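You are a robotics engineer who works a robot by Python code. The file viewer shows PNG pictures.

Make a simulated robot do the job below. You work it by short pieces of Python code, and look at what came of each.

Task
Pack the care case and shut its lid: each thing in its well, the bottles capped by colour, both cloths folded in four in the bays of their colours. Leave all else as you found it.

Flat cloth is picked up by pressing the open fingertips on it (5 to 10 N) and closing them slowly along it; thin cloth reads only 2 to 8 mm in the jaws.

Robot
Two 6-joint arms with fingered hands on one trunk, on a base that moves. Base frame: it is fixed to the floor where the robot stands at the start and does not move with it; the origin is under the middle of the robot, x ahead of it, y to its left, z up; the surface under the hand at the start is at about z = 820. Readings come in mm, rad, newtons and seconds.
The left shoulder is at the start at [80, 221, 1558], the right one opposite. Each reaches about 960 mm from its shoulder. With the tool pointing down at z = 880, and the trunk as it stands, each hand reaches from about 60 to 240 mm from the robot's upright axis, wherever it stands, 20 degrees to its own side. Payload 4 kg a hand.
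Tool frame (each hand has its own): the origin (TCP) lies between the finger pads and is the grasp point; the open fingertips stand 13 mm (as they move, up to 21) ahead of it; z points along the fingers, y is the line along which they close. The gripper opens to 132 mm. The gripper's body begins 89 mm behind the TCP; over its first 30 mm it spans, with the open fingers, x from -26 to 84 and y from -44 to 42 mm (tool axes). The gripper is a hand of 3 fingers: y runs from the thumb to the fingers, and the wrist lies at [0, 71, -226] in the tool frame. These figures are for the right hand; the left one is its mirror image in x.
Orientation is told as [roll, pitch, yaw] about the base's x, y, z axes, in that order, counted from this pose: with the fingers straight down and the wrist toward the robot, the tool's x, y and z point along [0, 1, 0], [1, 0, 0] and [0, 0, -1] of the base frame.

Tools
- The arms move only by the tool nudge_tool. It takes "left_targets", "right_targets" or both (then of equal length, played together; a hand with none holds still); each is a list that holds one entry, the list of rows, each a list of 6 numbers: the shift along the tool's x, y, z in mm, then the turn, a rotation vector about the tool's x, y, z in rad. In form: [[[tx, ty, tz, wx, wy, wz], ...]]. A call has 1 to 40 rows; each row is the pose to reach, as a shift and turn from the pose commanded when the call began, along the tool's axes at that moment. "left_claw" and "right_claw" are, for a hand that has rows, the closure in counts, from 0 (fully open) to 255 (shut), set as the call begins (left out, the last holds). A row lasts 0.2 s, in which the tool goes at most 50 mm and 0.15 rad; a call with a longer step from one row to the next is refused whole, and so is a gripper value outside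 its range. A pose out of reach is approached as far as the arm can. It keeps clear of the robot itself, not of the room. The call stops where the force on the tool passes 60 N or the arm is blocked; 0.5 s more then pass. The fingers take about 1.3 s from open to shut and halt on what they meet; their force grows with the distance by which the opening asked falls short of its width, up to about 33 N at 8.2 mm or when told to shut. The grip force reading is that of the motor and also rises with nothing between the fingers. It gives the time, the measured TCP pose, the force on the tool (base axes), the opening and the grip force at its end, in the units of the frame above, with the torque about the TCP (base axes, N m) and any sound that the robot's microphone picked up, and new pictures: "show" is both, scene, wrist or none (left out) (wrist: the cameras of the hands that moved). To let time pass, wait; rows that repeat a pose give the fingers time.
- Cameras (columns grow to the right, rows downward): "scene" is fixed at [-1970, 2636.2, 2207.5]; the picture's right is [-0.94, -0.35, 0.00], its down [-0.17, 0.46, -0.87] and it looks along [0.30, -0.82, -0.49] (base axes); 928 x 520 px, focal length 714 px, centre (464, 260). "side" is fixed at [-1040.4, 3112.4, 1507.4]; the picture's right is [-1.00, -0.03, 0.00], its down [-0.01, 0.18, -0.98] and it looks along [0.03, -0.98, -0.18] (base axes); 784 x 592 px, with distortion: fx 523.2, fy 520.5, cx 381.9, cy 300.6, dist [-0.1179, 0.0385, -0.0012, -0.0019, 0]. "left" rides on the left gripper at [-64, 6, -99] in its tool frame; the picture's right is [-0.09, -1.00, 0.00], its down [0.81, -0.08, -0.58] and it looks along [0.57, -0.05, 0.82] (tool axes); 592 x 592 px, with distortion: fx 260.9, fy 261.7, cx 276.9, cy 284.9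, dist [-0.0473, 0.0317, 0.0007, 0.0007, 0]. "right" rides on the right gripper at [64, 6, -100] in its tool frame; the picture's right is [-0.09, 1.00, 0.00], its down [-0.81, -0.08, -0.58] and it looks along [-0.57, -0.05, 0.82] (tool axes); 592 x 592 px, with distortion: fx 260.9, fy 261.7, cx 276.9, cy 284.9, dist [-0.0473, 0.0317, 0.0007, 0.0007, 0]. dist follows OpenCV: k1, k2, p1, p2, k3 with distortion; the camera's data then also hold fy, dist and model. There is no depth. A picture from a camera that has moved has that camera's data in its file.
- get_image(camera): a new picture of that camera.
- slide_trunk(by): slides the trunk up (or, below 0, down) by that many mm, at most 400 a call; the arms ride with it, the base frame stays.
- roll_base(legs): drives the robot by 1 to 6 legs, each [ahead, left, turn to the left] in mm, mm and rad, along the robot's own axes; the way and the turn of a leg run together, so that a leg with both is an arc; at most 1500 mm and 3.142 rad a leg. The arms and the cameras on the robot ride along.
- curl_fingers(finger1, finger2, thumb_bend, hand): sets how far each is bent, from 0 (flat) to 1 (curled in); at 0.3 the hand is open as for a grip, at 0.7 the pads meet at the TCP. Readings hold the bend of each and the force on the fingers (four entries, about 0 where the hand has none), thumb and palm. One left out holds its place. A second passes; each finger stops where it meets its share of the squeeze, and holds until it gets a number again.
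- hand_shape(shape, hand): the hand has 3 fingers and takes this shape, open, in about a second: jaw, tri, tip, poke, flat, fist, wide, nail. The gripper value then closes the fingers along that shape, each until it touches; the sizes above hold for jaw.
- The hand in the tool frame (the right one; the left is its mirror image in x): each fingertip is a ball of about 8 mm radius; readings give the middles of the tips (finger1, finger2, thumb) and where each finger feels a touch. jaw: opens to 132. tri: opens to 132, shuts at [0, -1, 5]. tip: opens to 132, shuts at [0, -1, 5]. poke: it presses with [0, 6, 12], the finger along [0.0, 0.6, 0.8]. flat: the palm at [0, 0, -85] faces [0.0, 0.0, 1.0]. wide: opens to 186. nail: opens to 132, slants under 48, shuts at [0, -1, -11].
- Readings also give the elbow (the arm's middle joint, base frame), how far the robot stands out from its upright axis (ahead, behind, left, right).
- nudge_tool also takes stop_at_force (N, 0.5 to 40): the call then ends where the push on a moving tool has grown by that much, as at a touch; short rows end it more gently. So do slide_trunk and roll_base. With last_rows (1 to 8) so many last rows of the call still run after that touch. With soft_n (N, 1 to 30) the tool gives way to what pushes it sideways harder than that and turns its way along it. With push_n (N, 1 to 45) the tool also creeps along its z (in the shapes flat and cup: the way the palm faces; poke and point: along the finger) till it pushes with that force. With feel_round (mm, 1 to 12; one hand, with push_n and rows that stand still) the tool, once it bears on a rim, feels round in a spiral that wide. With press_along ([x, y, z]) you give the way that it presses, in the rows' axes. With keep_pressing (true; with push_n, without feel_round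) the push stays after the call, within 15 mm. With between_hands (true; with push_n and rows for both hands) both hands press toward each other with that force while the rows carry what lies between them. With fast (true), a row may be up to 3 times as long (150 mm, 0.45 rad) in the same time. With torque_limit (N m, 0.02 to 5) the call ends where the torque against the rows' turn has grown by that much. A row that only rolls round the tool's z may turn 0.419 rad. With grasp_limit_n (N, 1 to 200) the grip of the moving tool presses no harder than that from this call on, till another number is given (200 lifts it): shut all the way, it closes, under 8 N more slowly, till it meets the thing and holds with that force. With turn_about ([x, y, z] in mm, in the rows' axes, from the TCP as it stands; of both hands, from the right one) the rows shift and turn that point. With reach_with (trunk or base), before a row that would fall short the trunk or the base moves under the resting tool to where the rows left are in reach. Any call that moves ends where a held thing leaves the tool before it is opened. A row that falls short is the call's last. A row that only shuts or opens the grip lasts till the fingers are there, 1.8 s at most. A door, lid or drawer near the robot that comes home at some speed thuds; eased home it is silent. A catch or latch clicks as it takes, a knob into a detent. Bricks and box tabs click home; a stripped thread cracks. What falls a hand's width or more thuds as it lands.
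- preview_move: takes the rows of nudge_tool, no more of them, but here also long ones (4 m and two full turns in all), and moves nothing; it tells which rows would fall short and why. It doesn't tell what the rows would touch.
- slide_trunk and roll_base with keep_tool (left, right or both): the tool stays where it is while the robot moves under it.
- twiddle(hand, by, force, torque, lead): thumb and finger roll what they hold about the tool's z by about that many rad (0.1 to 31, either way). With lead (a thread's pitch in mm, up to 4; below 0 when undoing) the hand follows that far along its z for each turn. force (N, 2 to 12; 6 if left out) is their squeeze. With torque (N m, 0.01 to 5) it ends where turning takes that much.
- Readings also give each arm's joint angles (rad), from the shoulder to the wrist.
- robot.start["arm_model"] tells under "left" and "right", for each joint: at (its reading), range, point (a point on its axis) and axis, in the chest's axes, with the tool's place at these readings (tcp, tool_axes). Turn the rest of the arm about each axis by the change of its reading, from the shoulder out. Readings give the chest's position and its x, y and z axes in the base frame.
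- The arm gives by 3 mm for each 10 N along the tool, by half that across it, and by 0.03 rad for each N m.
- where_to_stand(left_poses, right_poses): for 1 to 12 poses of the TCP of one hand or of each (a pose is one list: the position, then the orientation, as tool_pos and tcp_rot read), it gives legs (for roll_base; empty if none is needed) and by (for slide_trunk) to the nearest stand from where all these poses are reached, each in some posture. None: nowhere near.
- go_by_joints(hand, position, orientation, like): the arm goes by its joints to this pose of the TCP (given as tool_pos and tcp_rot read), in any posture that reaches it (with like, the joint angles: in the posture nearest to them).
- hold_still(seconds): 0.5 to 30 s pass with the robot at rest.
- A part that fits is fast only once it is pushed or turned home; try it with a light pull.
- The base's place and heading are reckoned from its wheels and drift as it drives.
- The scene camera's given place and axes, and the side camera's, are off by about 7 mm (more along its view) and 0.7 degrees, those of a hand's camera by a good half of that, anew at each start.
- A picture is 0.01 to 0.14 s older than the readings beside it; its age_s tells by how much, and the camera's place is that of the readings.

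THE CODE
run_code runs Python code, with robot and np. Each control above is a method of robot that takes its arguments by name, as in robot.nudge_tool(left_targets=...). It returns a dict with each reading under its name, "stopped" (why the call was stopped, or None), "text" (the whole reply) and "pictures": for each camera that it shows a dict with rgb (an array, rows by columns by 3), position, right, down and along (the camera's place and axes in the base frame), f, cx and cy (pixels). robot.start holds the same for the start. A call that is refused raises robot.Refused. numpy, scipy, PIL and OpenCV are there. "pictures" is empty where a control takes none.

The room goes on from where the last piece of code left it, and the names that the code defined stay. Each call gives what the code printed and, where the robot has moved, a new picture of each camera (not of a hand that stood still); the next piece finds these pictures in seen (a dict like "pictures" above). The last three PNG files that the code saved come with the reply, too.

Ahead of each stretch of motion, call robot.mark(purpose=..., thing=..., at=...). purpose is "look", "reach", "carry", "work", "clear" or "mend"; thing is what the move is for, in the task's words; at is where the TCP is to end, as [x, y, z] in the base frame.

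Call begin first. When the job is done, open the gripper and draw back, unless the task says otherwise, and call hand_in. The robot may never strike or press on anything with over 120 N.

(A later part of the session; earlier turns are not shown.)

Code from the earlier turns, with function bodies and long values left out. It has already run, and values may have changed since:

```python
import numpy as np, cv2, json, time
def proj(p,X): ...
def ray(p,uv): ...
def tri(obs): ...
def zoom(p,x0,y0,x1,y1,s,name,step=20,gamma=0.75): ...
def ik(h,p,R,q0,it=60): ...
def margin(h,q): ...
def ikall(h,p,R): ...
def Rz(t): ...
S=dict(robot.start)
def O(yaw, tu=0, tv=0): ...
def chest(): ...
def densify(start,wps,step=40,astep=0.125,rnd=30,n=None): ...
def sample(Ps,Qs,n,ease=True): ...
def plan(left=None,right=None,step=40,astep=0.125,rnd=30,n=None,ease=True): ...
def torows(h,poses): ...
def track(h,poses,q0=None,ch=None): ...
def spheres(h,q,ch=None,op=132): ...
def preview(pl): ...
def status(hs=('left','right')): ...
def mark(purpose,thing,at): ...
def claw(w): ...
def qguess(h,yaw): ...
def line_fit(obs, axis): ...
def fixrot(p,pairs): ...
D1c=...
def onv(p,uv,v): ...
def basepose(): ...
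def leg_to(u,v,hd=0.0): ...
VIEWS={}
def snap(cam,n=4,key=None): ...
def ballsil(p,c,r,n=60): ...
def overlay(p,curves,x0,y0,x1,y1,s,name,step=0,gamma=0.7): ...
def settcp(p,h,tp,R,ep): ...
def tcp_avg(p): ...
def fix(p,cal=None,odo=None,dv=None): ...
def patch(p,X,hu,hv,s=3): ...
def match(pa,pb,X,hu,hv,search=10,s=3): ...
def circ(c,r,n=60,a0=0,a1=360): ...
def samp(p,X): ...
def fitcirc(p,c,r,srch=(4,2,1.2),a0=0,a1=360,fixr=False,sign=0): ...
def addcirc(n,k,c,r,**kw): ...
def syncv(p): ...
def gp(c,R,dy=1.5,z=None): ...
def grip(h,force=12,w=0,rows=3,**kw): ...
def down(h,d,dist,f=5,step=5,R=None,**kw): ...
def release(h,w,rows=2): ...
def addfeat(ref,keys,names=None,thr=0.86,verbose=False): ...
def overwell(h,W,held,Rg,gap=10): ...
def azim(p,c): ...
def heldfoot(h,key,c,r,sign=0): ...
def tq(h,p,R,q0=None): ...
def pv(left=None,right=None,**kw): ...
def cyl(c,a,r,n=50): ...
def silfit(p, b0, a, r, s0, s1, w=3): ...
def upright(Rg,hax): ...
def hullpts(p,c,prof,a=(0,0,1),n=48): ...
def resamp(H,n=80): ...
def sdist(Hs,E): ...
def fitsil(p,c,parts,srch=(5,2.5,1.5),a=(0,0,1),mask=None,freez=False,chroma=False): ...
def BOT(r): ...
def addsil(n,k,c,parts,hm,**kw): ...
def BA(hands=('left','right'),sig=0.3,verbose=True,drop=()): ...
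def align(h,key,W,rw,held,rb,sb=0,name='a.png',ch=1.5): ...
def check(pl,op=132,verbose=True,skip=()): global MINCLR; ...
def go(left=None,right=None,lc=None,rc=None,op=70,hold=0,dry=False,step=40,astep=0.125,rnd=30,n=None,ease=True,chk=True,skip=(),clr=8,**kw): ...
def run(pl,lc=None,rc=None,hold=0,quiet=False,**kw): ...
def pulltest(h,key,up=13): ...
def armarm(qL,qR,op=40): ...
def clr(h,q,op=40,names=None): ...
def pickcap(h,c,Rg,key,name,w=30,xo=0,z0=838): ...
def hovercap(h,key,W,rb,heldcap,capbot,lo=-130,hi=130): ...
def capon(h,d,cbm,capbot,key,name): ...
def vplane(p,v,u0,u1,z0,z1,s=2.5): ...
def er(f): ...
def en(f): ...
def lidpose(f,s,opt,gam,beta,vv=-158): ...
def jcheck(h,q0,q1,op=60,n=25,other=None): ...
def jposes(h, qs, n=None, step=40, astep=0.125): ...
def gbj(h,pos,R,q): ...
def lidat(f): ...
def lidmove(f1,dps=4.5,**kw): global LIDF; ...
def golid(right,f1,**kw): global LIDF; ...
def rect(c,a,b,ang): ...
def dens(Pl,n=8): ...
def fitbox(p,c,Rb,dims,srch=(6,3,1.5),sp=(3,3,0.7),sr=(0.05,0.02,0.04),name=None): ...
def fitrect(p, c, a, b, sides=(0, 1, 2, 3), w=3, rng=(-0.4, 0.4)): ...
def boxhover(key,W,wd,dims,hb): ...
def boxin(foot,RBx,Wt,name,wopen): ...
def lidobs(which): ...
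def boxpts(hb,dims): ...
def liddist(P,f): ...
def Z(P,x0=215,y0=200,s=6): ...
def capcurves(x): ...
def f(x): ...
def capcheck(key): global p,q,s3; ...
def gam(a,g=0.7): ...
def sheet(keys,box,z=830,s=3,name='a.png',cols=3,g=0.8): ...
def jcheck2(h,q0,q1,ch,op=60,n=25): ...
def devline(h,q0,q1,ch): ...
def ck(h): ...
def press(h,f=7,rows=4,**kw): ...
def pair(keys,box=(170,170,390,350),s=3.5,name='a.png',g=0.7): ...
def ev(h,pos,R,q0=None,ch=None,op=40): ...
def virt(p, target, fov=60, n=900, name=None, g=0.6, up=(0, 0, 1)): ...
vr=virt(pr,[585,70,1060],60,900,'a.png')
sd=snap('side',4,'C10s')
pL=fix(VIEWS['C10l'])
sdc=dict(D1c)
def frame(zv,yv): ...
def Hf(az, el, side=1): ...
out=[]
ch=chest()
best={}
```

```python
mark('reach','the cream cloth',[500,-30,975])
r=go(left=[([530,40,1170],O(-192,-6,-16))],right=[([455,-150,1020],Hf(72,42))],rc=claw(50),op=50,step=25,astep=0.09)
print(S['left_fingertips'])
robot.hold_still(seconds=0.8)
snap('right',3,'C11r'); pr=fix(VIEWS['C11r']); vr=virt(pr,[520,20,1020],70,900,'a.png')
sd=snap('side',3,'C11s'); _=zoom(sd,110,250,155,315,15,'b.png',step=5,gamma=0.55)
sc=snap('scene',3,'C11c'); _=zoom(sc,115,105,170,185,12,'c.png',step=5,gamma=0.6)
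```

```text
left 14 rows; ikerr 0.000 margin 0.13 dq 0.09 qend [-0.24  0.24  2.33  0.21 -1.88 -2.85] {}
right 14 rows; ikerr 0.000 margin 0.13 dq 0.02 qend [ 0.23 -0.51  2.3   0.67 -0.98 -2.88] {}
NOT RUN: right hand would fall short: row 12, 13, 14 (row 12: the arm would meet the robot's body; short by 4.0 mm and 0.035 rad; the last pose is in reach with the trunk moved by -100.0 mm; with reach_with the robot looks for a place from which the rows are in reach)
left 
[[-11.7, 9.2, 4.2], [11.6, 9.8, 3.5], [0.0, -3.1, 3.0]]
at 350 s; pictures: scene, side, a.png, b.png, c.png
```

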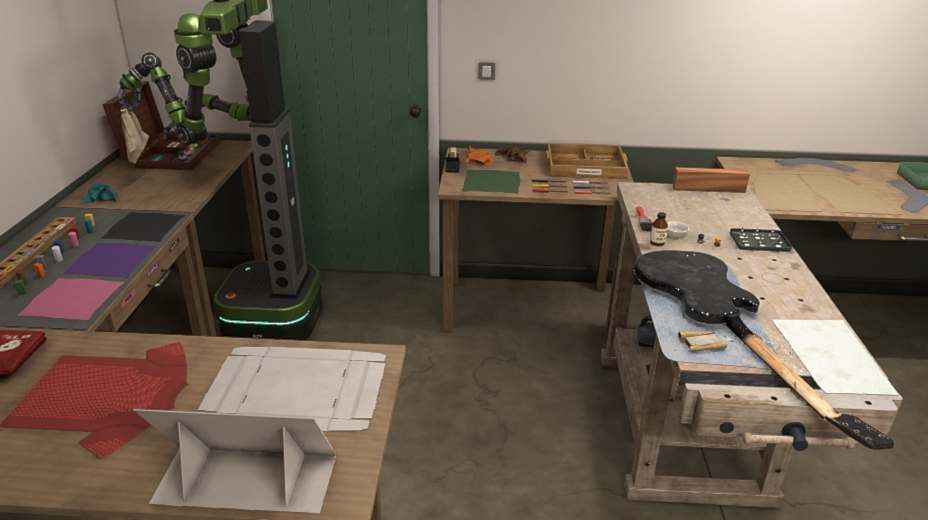

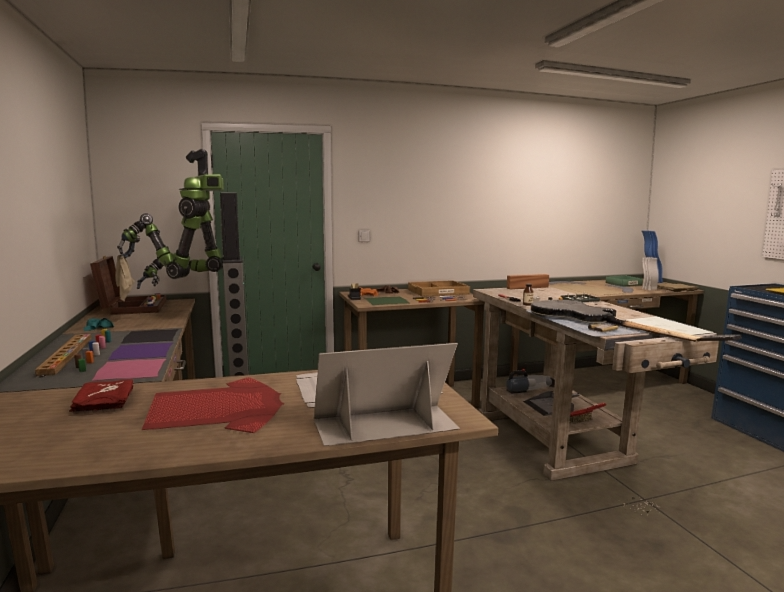

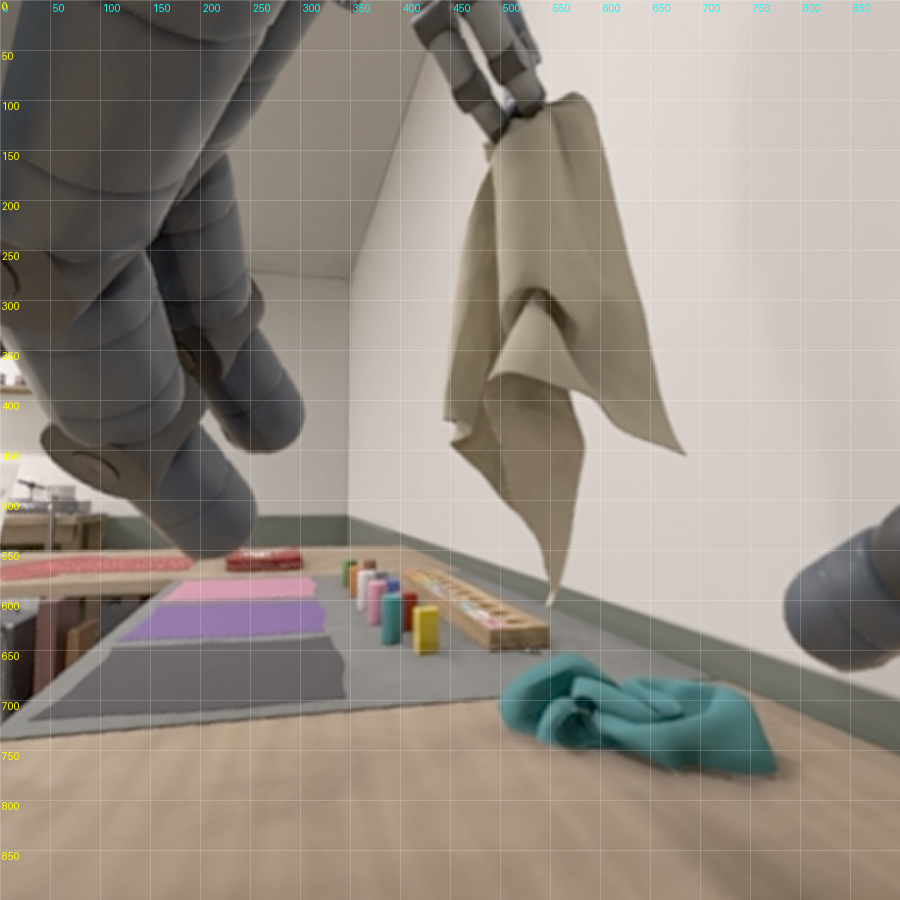

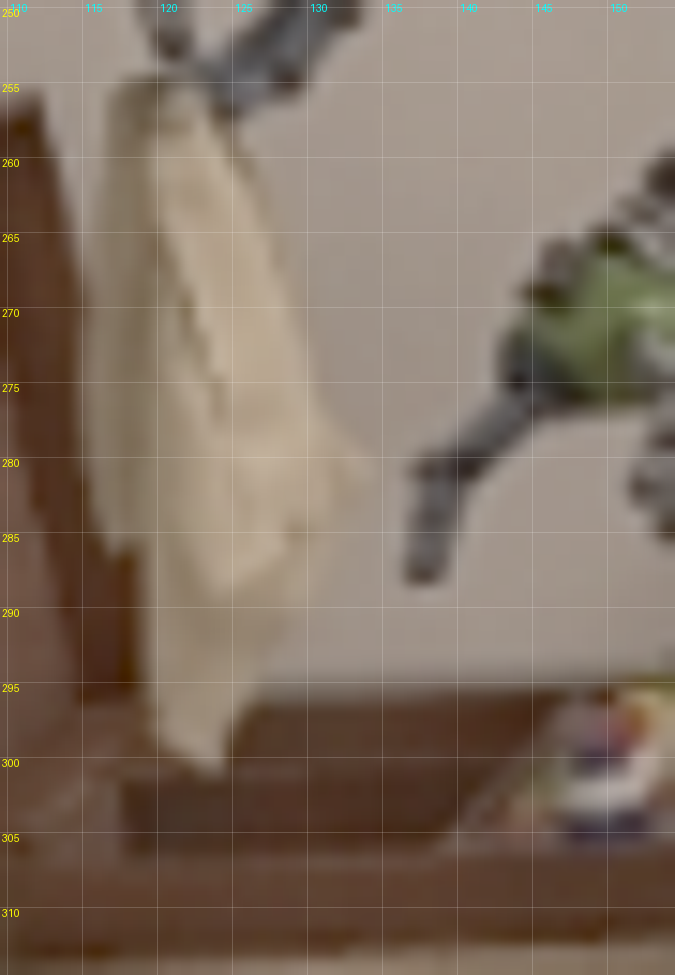

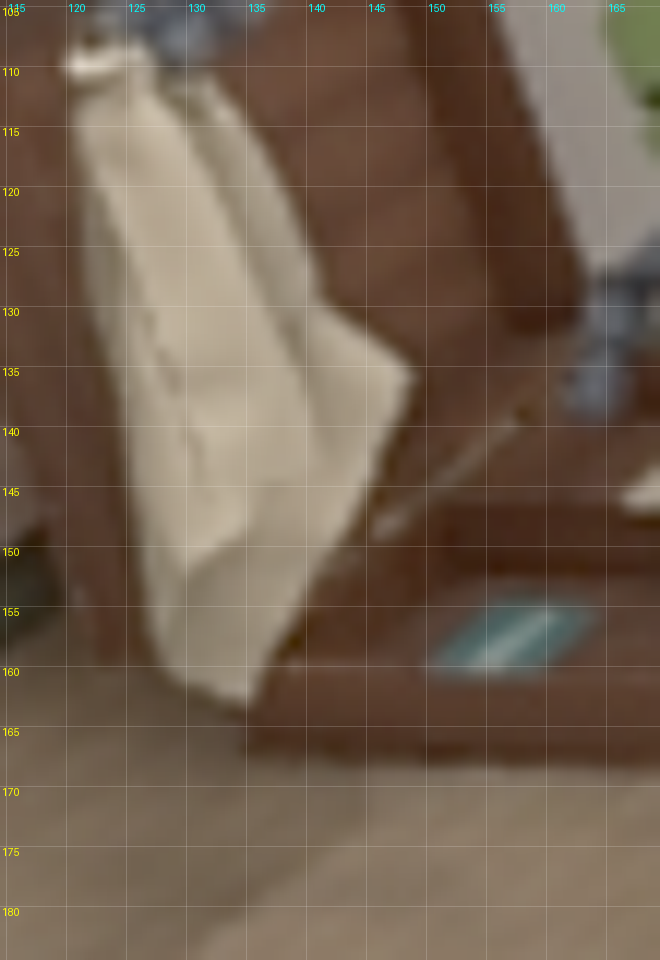

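```python
def looks(key,tg,fov=70,n=2,h='right'):
    global pr,vr,sd,sc,sdc
    snap(h,n,key+h[0]); pr=fix(VIEWS[key+h[0]]); vr=virt(pr,tg,fov,900,'a.png'); VIEWS[key+'v']=vr
    sd=snap('side',n); sdc=dict(D1c); sdc['rgb']=sd['rgb']; VIEWS[key+'s']=sdc
    u,v=proj(sdc,tg)[0].astype(int); zoom(sd,u-24,v-36,u+24,v+28,14,'b.png',step=5,gamma=0.55)
r=go(left=[([570,15,1175],O(-190,-4,-16))],right=[([505,-175,1015],Hf(72,44))],rc=claw(50),op=50,step=25,astep=0.09)
if r:
    print(S['left_fingertips']); looks('C12',[560,0,1030])
```

```text
left 13 rows; ikerr 0.000 margin 0.17 dq 0.09 qend [-0.29  0.32  2.21  0.14 -1.81 -2.82] {}
right 13 rows; ikerr 0.000 margin 0.13 dq 0.02 qend [ 0.26 -0.35  2.2   0.64 -1.05 -2.87] {}
left pos [ 571.8   15.  1171.7] rpy [ 16.3  -1.5 170.6] F [-0.4 -0.6  0.2] M [0.03 0.   0.01] w 0.0 gf 6.9 dcmd [ 1.8  0.  -3.3]
right pos [ 506.4 -178.4 1013.8] rpy [-46.1  -0.3 162. ] F [-0.7 -0.3 -0.4] M [ 0.05 -0.01  0.02] w 49.9 gf 0.1 dcmd [ 1.4 -3.4 -1.2]
[[-11.7, 9.2, 4.2], [11.6, 9.8, 3.5], [0.0, -3.1, 3.0]]
at 354 s; pictures: scene, right, left, side, a.png, b.png
```

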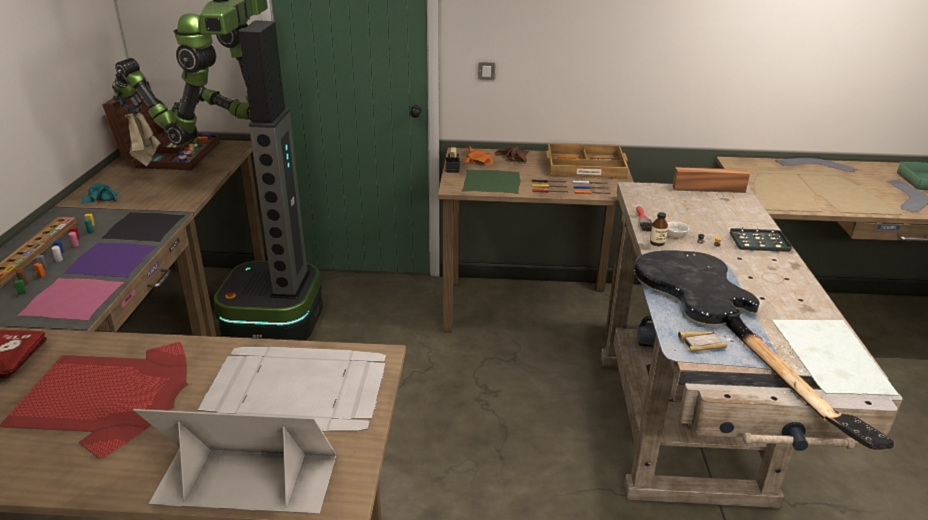

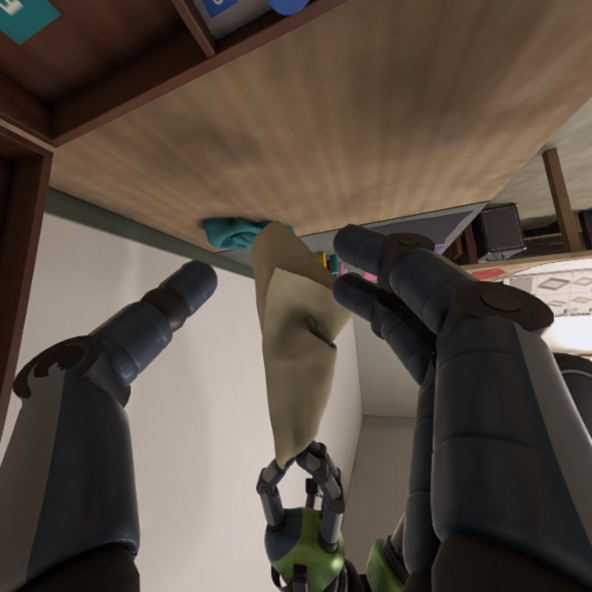

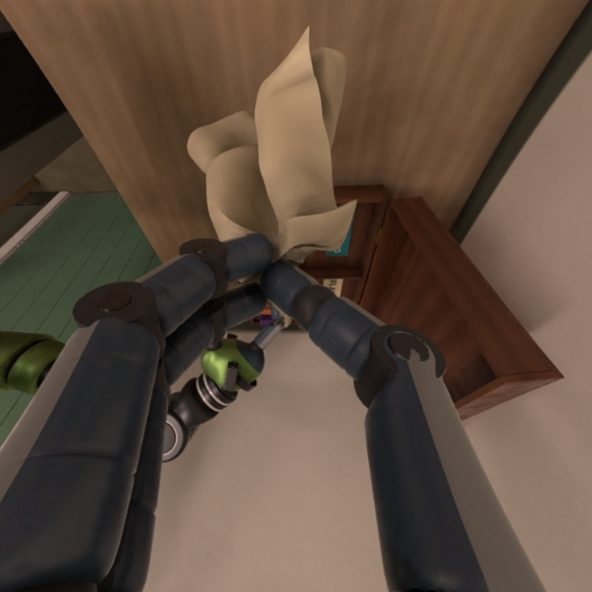

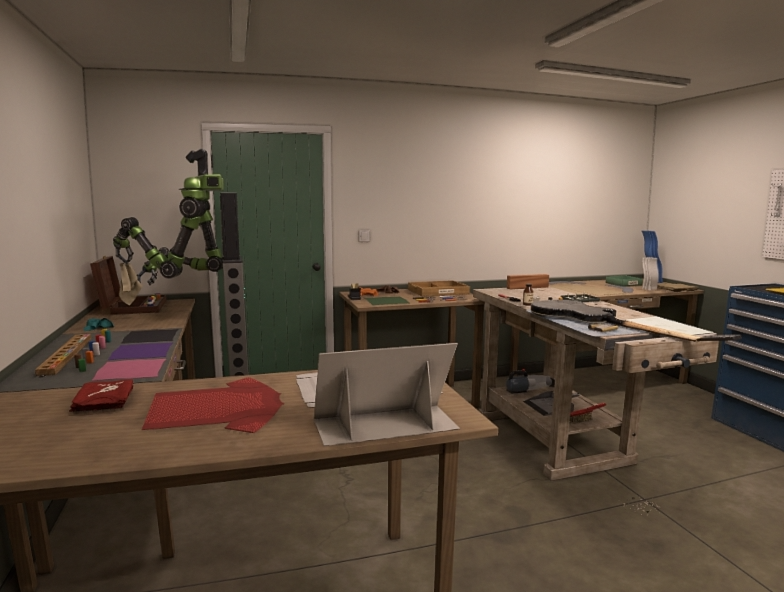

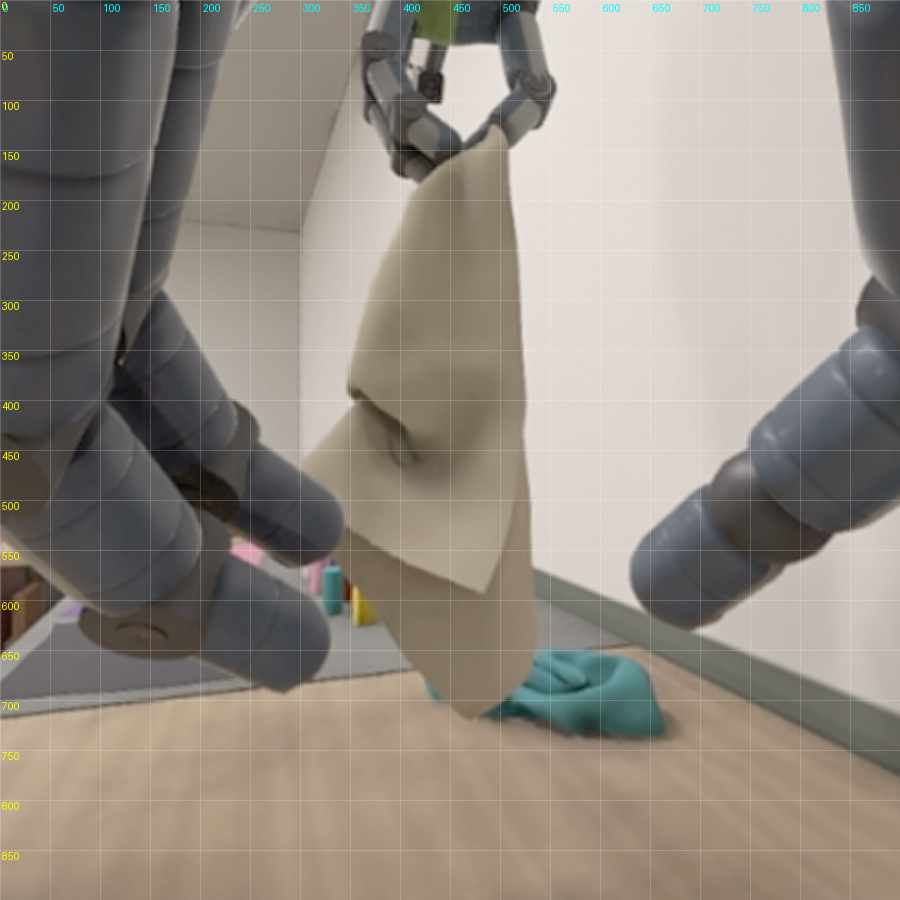

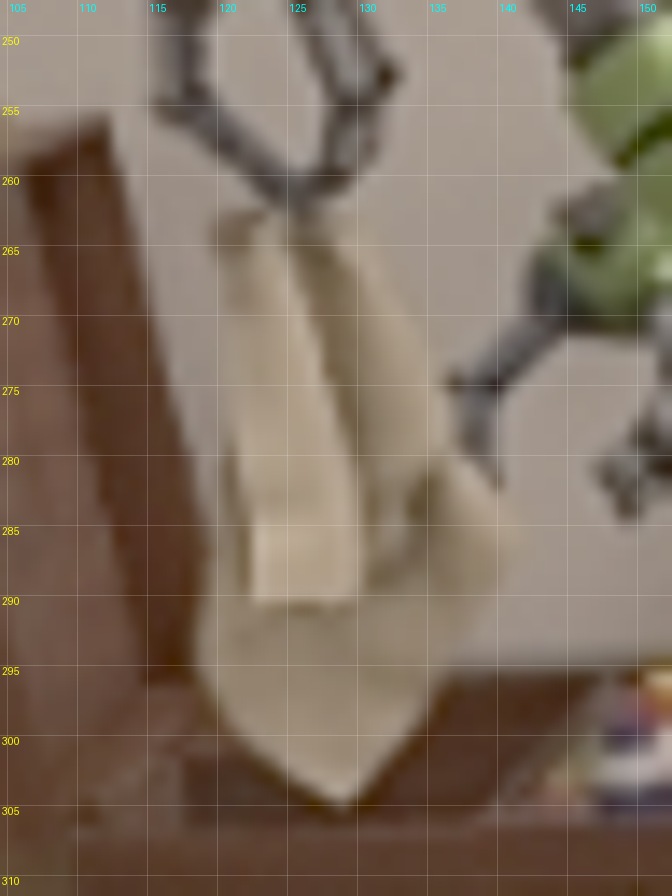

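```python
d=ray(vr,(486,592))[0]
for v in(-70,-55,-40,-25): print((vr['position']+d*(v-vr['position'][1])/d[1]).round(0))
print('C',tri([(vr,(472,719)),(sdc,(128.8,305.3))]))
print(vr['position'])
```

```text
[550. -70. 981.]
[556. -55. 978.]
[562. -40. 974.]
[568. -25. 970.]
C (array([572.15,   4.97, 902.78]), [[-0.9, 1.0], [-0.1, -0.1]])
[ 467.08 -277.6  1032.98]
at 354 s; pictures: none, as the robot has not moved
```

```python
vr0=vr
mark('reach','the cream cloth',[560,-35,985])
r=go(right=[([535,-125,968],Hf(72,42))],op=50,step=30)
if r: looks('C13',[560,-30,985],fov=45)
```

```text
right 5 rows; ikerr 0.000 margin 0.15 dq 0.06 qend [ 0.07 -0.3   2.01  0.58 -0.82 -2.78] {}
right pos [ 536.8 -127.2  967. ] rpy [-47.9   0.2 162.3] F [-0.8 -0.3  0.2] M [0.03 0.01 0.02] w 50.0 gf 0.0 dcmd [ 1.8 -2.2 -1. ]
at 356 s; pictures: scene, right, side, a.png, b.png
```

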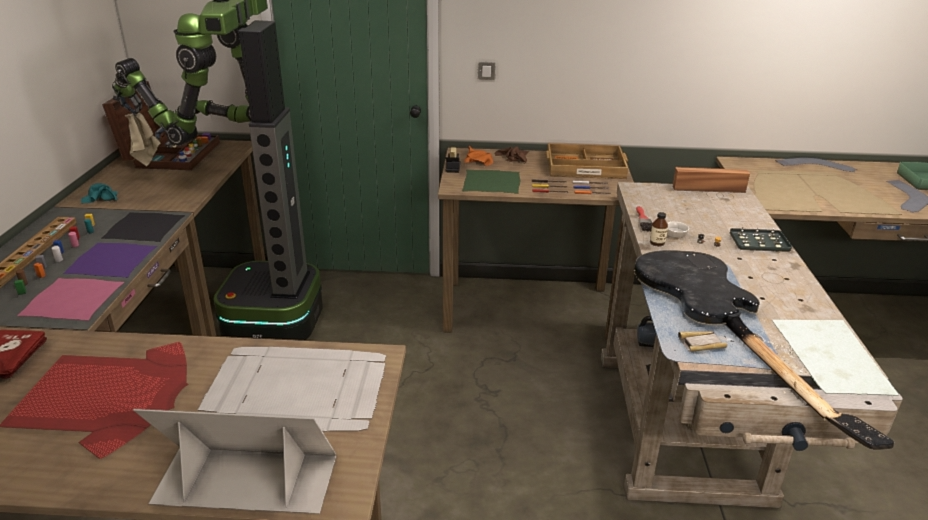

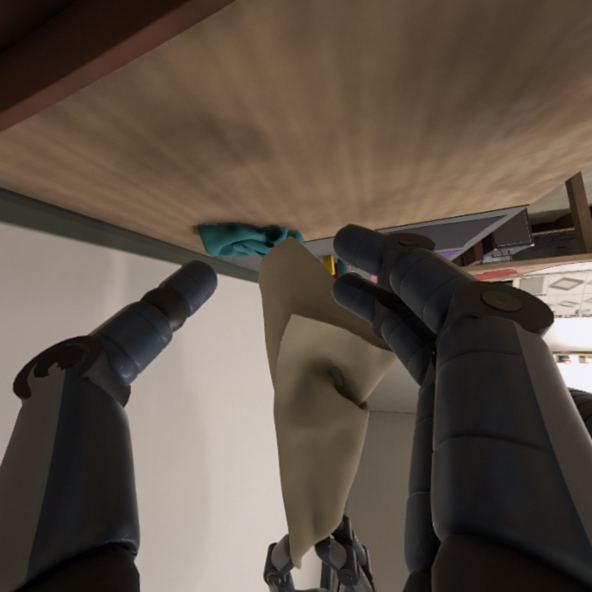

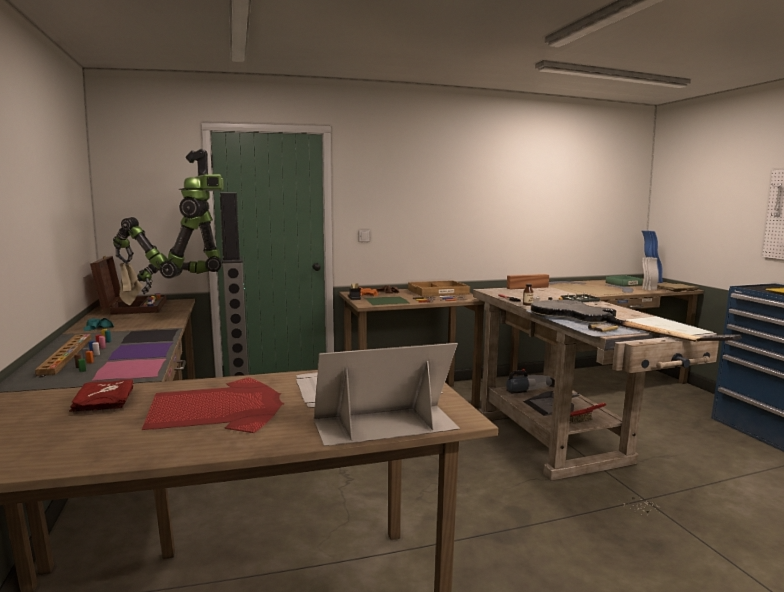

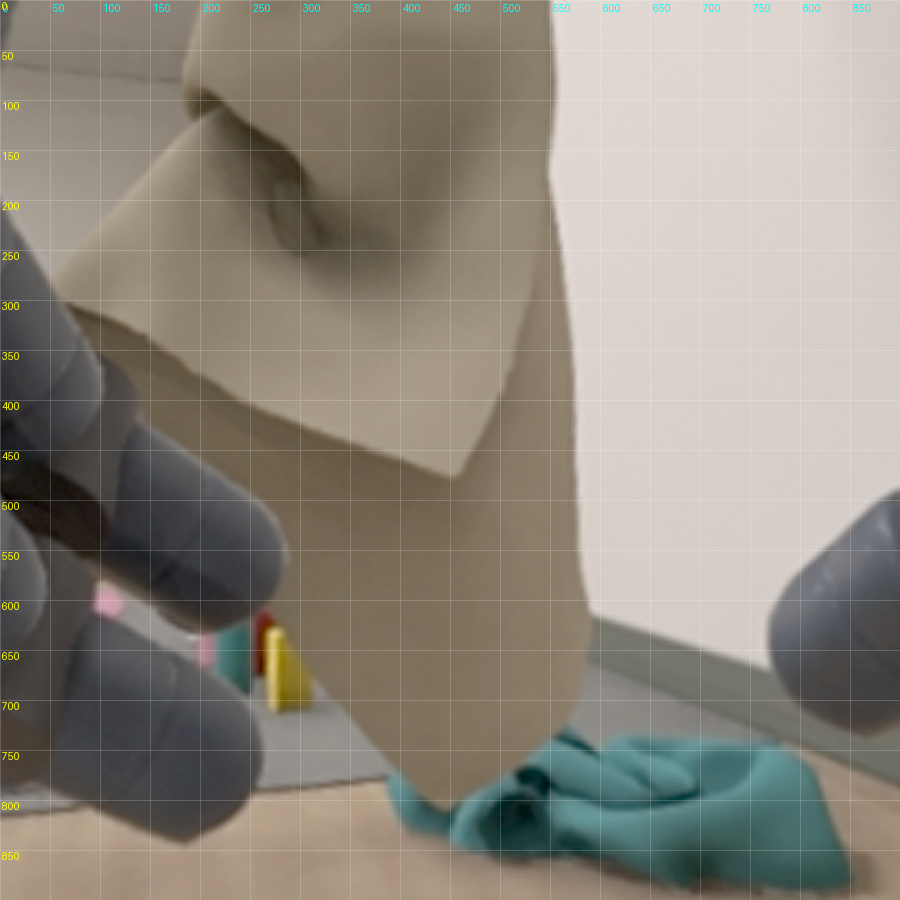

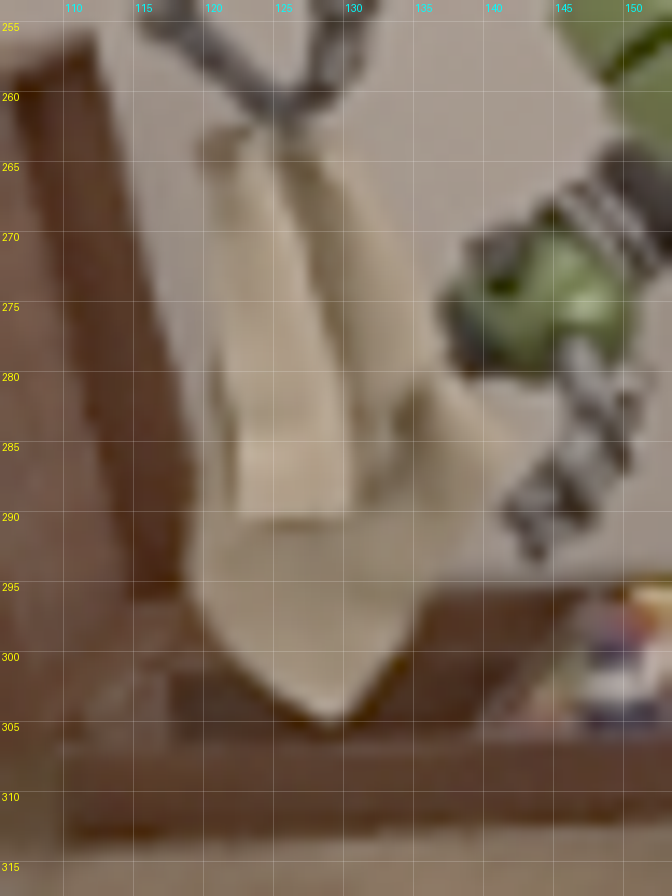

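```python
print('B',tri([(vr0,(486,592)),(vr,(457,477))]))
print('dimple bottom',tri([(vr0,(406,466)),(vr,(298,252))]))
print('dimple left',tri([(vr0,(349,388)),(vr,(187,95))]))
print('C',tri([(vr0,(472,719)),(vr,(445,810))]))
# edge BC: point at the kink
print('kink',tri([(vr0,(392,561)),(vr,(240,403))]))
print('edge AB',tri([(vr0,(514,520)),(vr,(523,320))]))
```

```text
B (array([549.56, -68.62, 980.79]), [[-2.0, 0.6], [4.6, -1.4]])
dimple bottom (array([ 533.37,  -19.86, 1023.37]), [[-1.9, 0.7], [4.0, -1.5]])
dimple left (array([ 513.14,   -3.55, 1056.56]), [[-0.5, 0.2], [1.1, -0.4]])
C (array([564.97, -13.41, 911.32]), [[-1.6, 0.9], [3.5, -1.9]])
kink (array([517.42, -61.96, 992.17]), [[-2.3, 1.2], [5.3, -2.5]])
edge AB (array([ 561.  ,  -67.05, 1005.5 ]), [[-1.8, 0.3], [4.1, -0.8]])
at 356 s; pictures: none, as the robot has not moved
```

```python
mark('carry','the cream cloth',[505,175,945])
wl=[([515,135,1125],O(-172,0,-8)),([510,140,1095],O(-168,0,-4)),([510,90,1035],O(-168)),([510,85,1010],O(-168)),([508,130,975],O(-162)),([505,175,945],O(-155))]
wr=[([500,-140,985],O(150,5,25)),([480,-110,965],O(125,4,4))]
r=go(left=wl,right=wr,op=50,step=22,astep=0.08,rnd=14)
if r:
    print(S['left_fingertips']); snap('right',2,'C14r'); snap('left',2,'C14l')
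    sheet(['C14r','C14l'],(380,680,-90,240),z=821,s=2.6,cols=2)
```

```text
left 20 rows; ikerr 0.000 margin 0.15 dq 0.07 qend [-0.18 -0.21  2.09 -0.4  -1.3  -2.53] {}
right 20 rows; ikerr 0.000 margin 0.25 dq 0.10 qend [-0.57 -0.12  2.06 -0.69 -1.76 -1.78] {}
left pos [504.  175.1 944.2] rpy [  -0.5   -0.1 -154.9] F [-0.1  0.3  0.1] M [-0.    0.03 -0.02] w 0.0 gf 6.9 dcmd [-1.   0.1 -0.8]
right pos [ 481.9 -112.5  965.6] rpy [ -5.7  -1.3 125.4] F [ 0.   1.4 -0.6] M [ 0.03  0.01 -0.02] w 50.0 gf 0.0 dcmd [ 1.9 -2.5  0.6]
[[-11.7, 9.2, 4.2], [11.6, 9.8, 3.5], [0.0, -3.1, 3.0]]
at 361 s; pictures: scene, right, left, side, a.png
```

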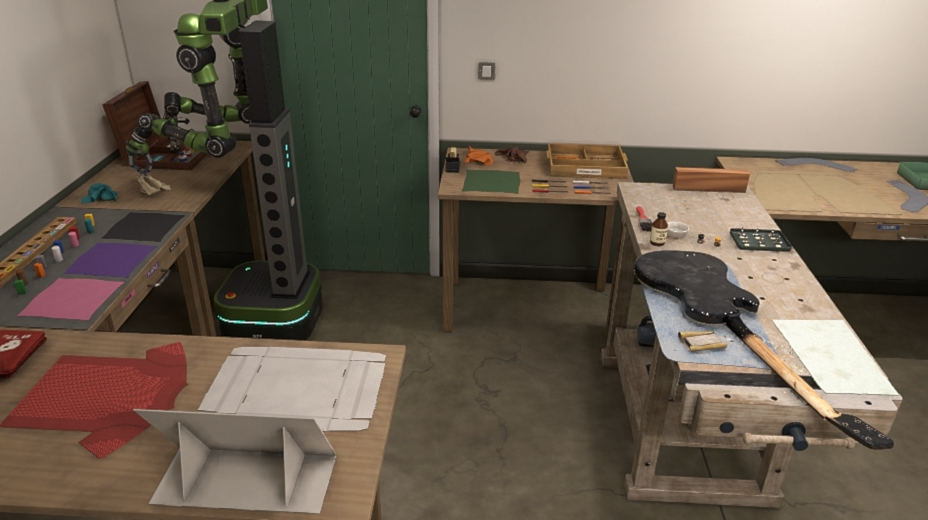

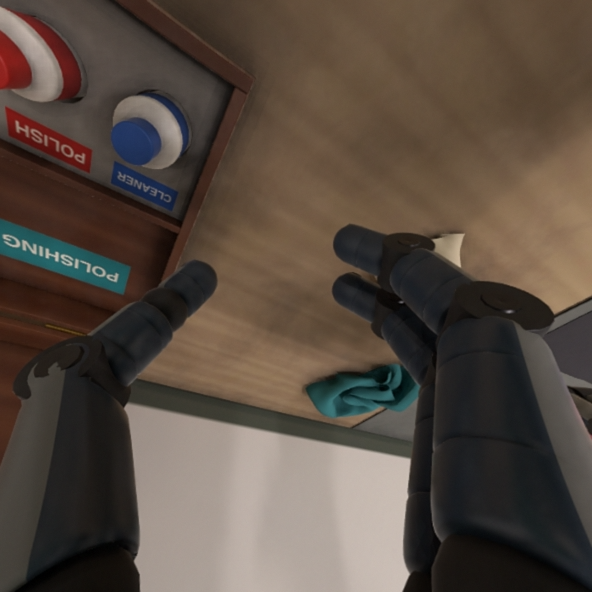

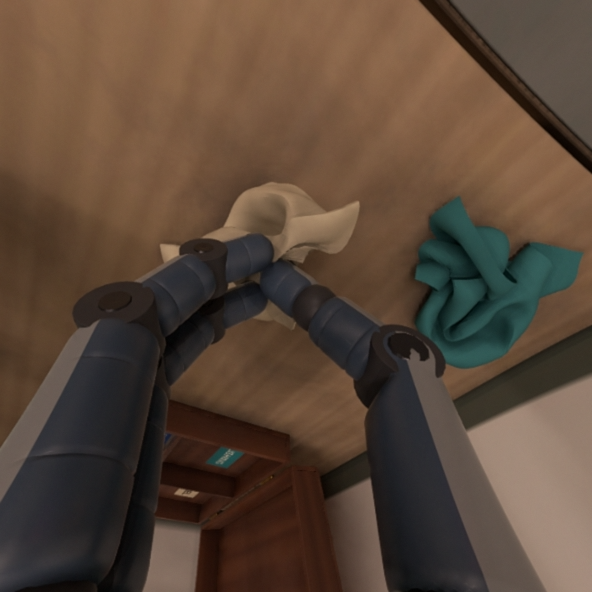

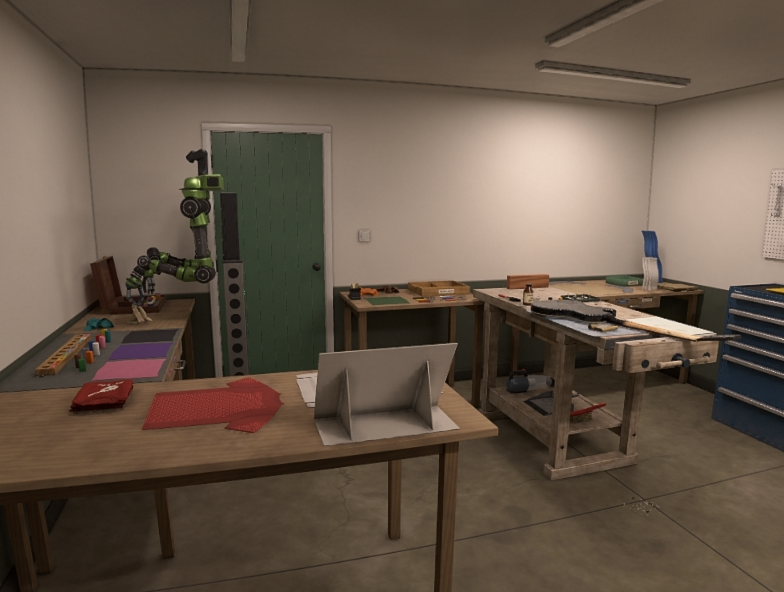

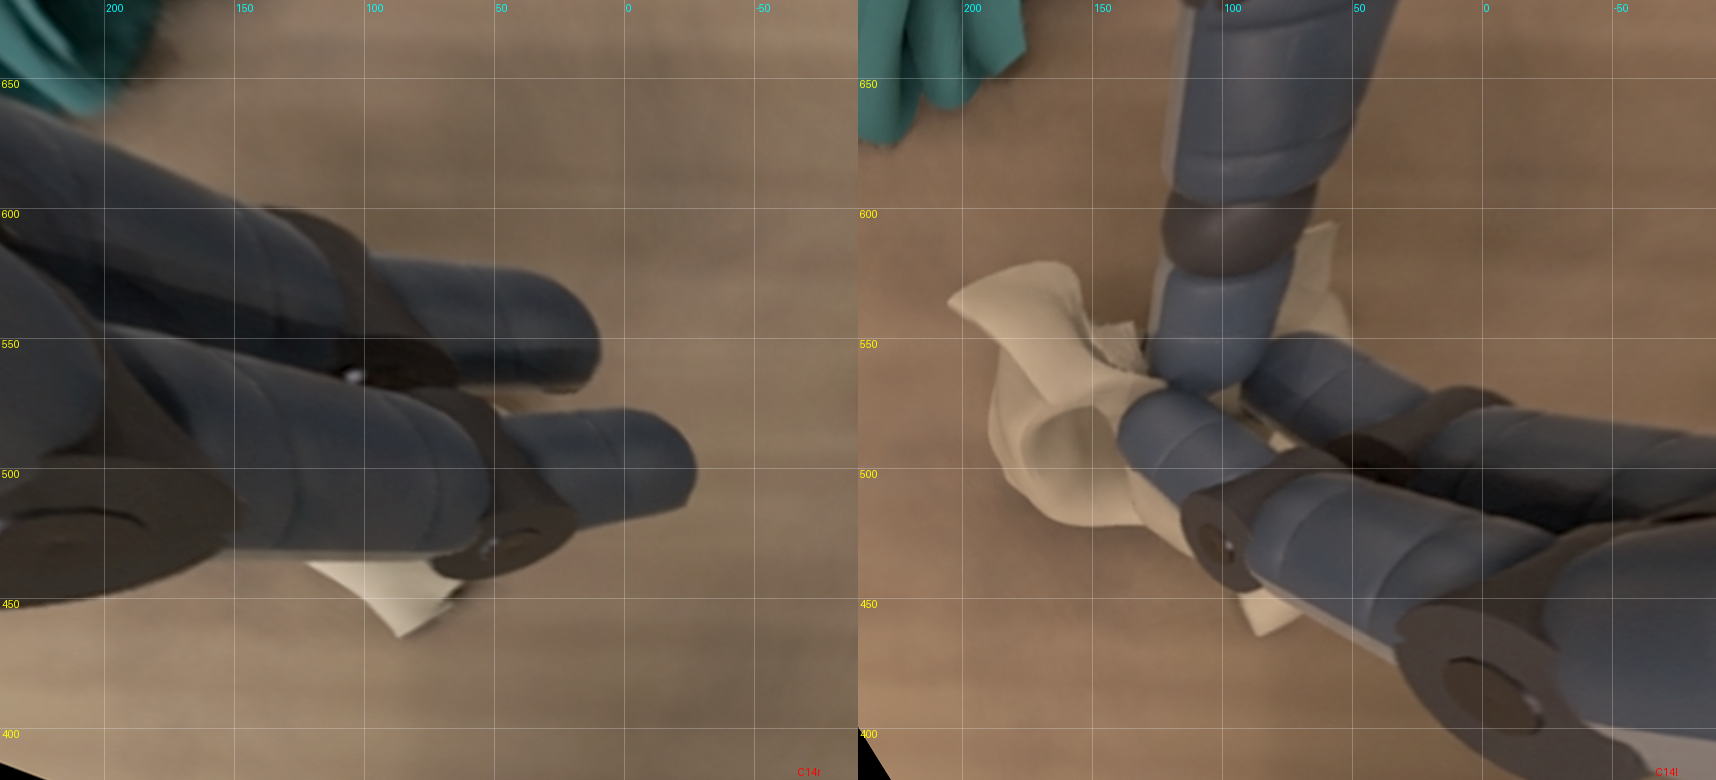

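```python
mark('reach','the cream cloth',[505,-40,945])
r=go(right=[([500,-45,945],O(160))],rc=claw(90),op=90,step=30)
if r:
    snap('right',2,'C15r'); sheet(['C15r'],(400,640,-60,200),z=821,s=3.5,cols=1)
```

```text
right 7 rows; ikerr 0.000 margin 0.28 dq 0.08 qend [-0.66 -0.04  1.92 -0.58 -1.48 -2.2 ] {}
 arm-arm (49, 'wrist', 'wrist', 6)
right pos [500.9 -46.3 945. ] rpy [  0.    0.1 160. ] F [-0.5 -0.  -0.2] M [-0.04  0.03 -0.04] w 89.7 gf 0.1 dcmd [ 0.9 -1.3  0. ]
at 363 s; pictures: scene, right, side, a.png
```

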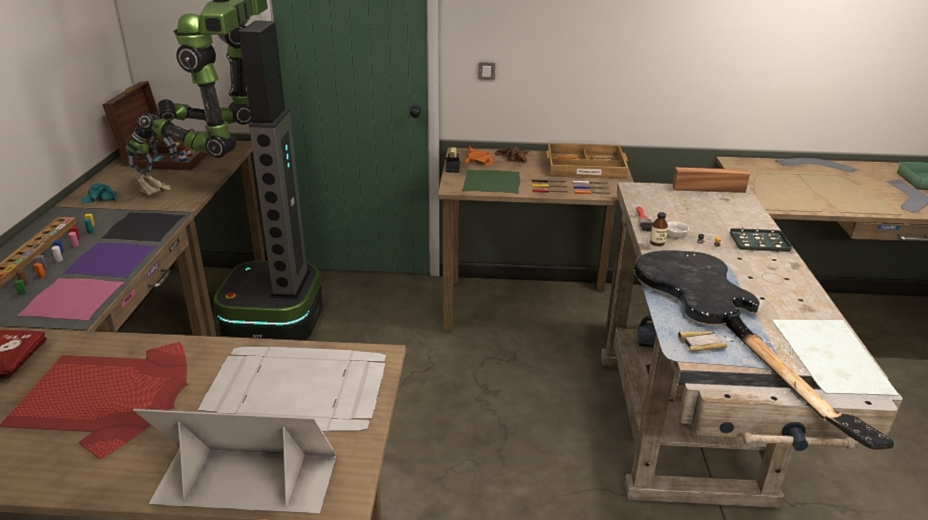

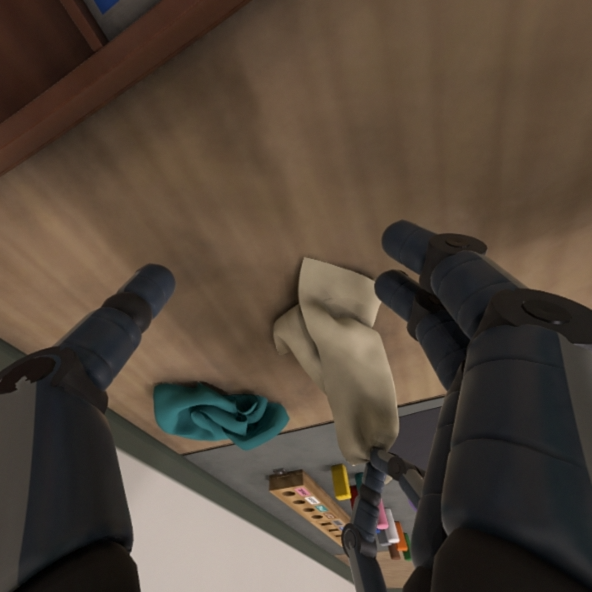

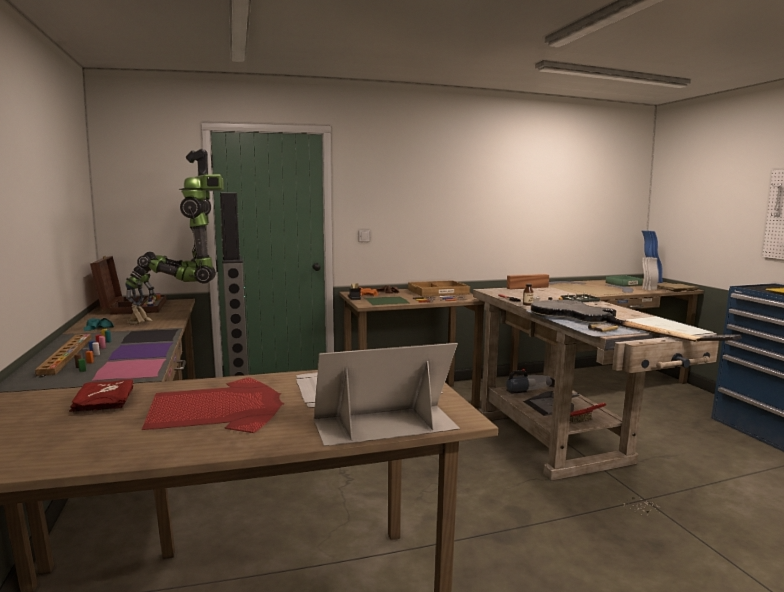

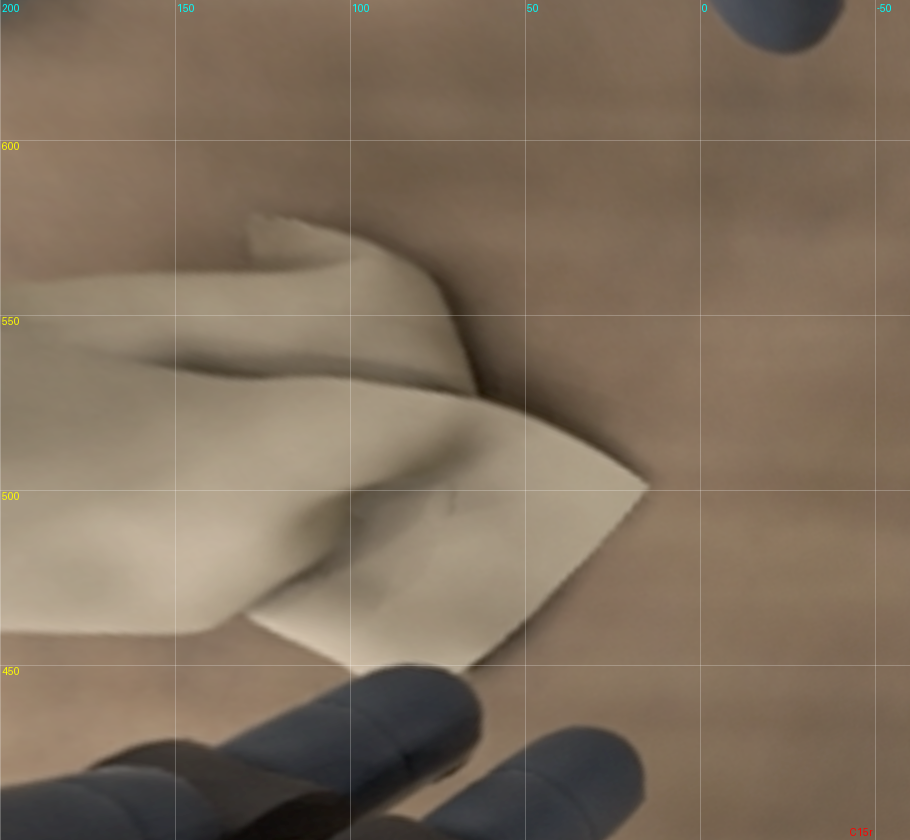

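```python
status()
syncv(VIEWS['C15r'])
Rg=O(114); Bc=np.array([501,14,0.]); g=Bc+Rg[:,1]*28; g[2]=835
mark('reach','the cream cloth',g)
r=go(left=[([504,200,900],O(-150,0,-30))],right=[(g+[0,-25,85],O(128)),(g+[0,-4,52],Rg)],rc=claw(38),op=40,step=25,astep=0.1,rnd=15)
if r:
    print(S['left_fingertips']); q=snap('right',2,'C16r'); sheet(['C16r'],(420,600,-30,150),z=821,s=4.5,cols=1)
    p=fix(q); t,R=p['tcpc']; print(t+np.array(S['right_fingertips'])@R.T)
```

```text
left pos [504.1 175.2 944.3] rpy [  -0.5   -0.1 -154.8] F [-0.3 -0.2 -0.2] M [0.02 0.02 0.02] w 0.0 gf 7.0 dcmd [-0.9  0.2 -0.7]
right pos [500.9 -46.3 945. ] rpy [  0.    0.1 160. ] F [-0.5 -0.  -0.2] M [-0.04  0.03 -0.04] w 89.7 gf 0.1 dcmd [ 0.9 -1.3  0. ]
left 11 rows; ikerr 0.000 margin 0.23 dq 0.07 qend [ 0.28 -0.21  1.92  0.27 -1.17 -2.77] {}
right 11 rows; ikerr 0.000 margin 0.11 dq 0.10 qend [-0.83  0.22  1.44 -0.67 -1.9  -1.3 ] {}
 arm-arm (52, 'wrist', 'wrist', 2)
left pos [502.3 201.  896.1] rpy [  26.4  -14.4 -153.1] F [ 0.1 -0.1  0.1] M [ 0.01 -0.01 -0.01] w 0.0 gf 6.6 dcmd [-1.7  1.  -3.9]
right pos [490.4  36.5 888. ] rpy [ -0.1   0.1 114.1] F [ 0.1 -0.1  0.1] M [-0.04  0.03  0.01] w 37.9 gf 0.0 dcmd [0.8 0.9 1. ]
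[[-11.7, 9.2, 4.2], [11.6, 9.8, 3.5], [0.0, -3.1, 3.0]]
[[468.25  54.2  882.25]
 [490.39  65.2  881.86]
 [501.5   10.03 883.2 ]]
at 366 s; pictures: scene, right, left, side, a.png
```

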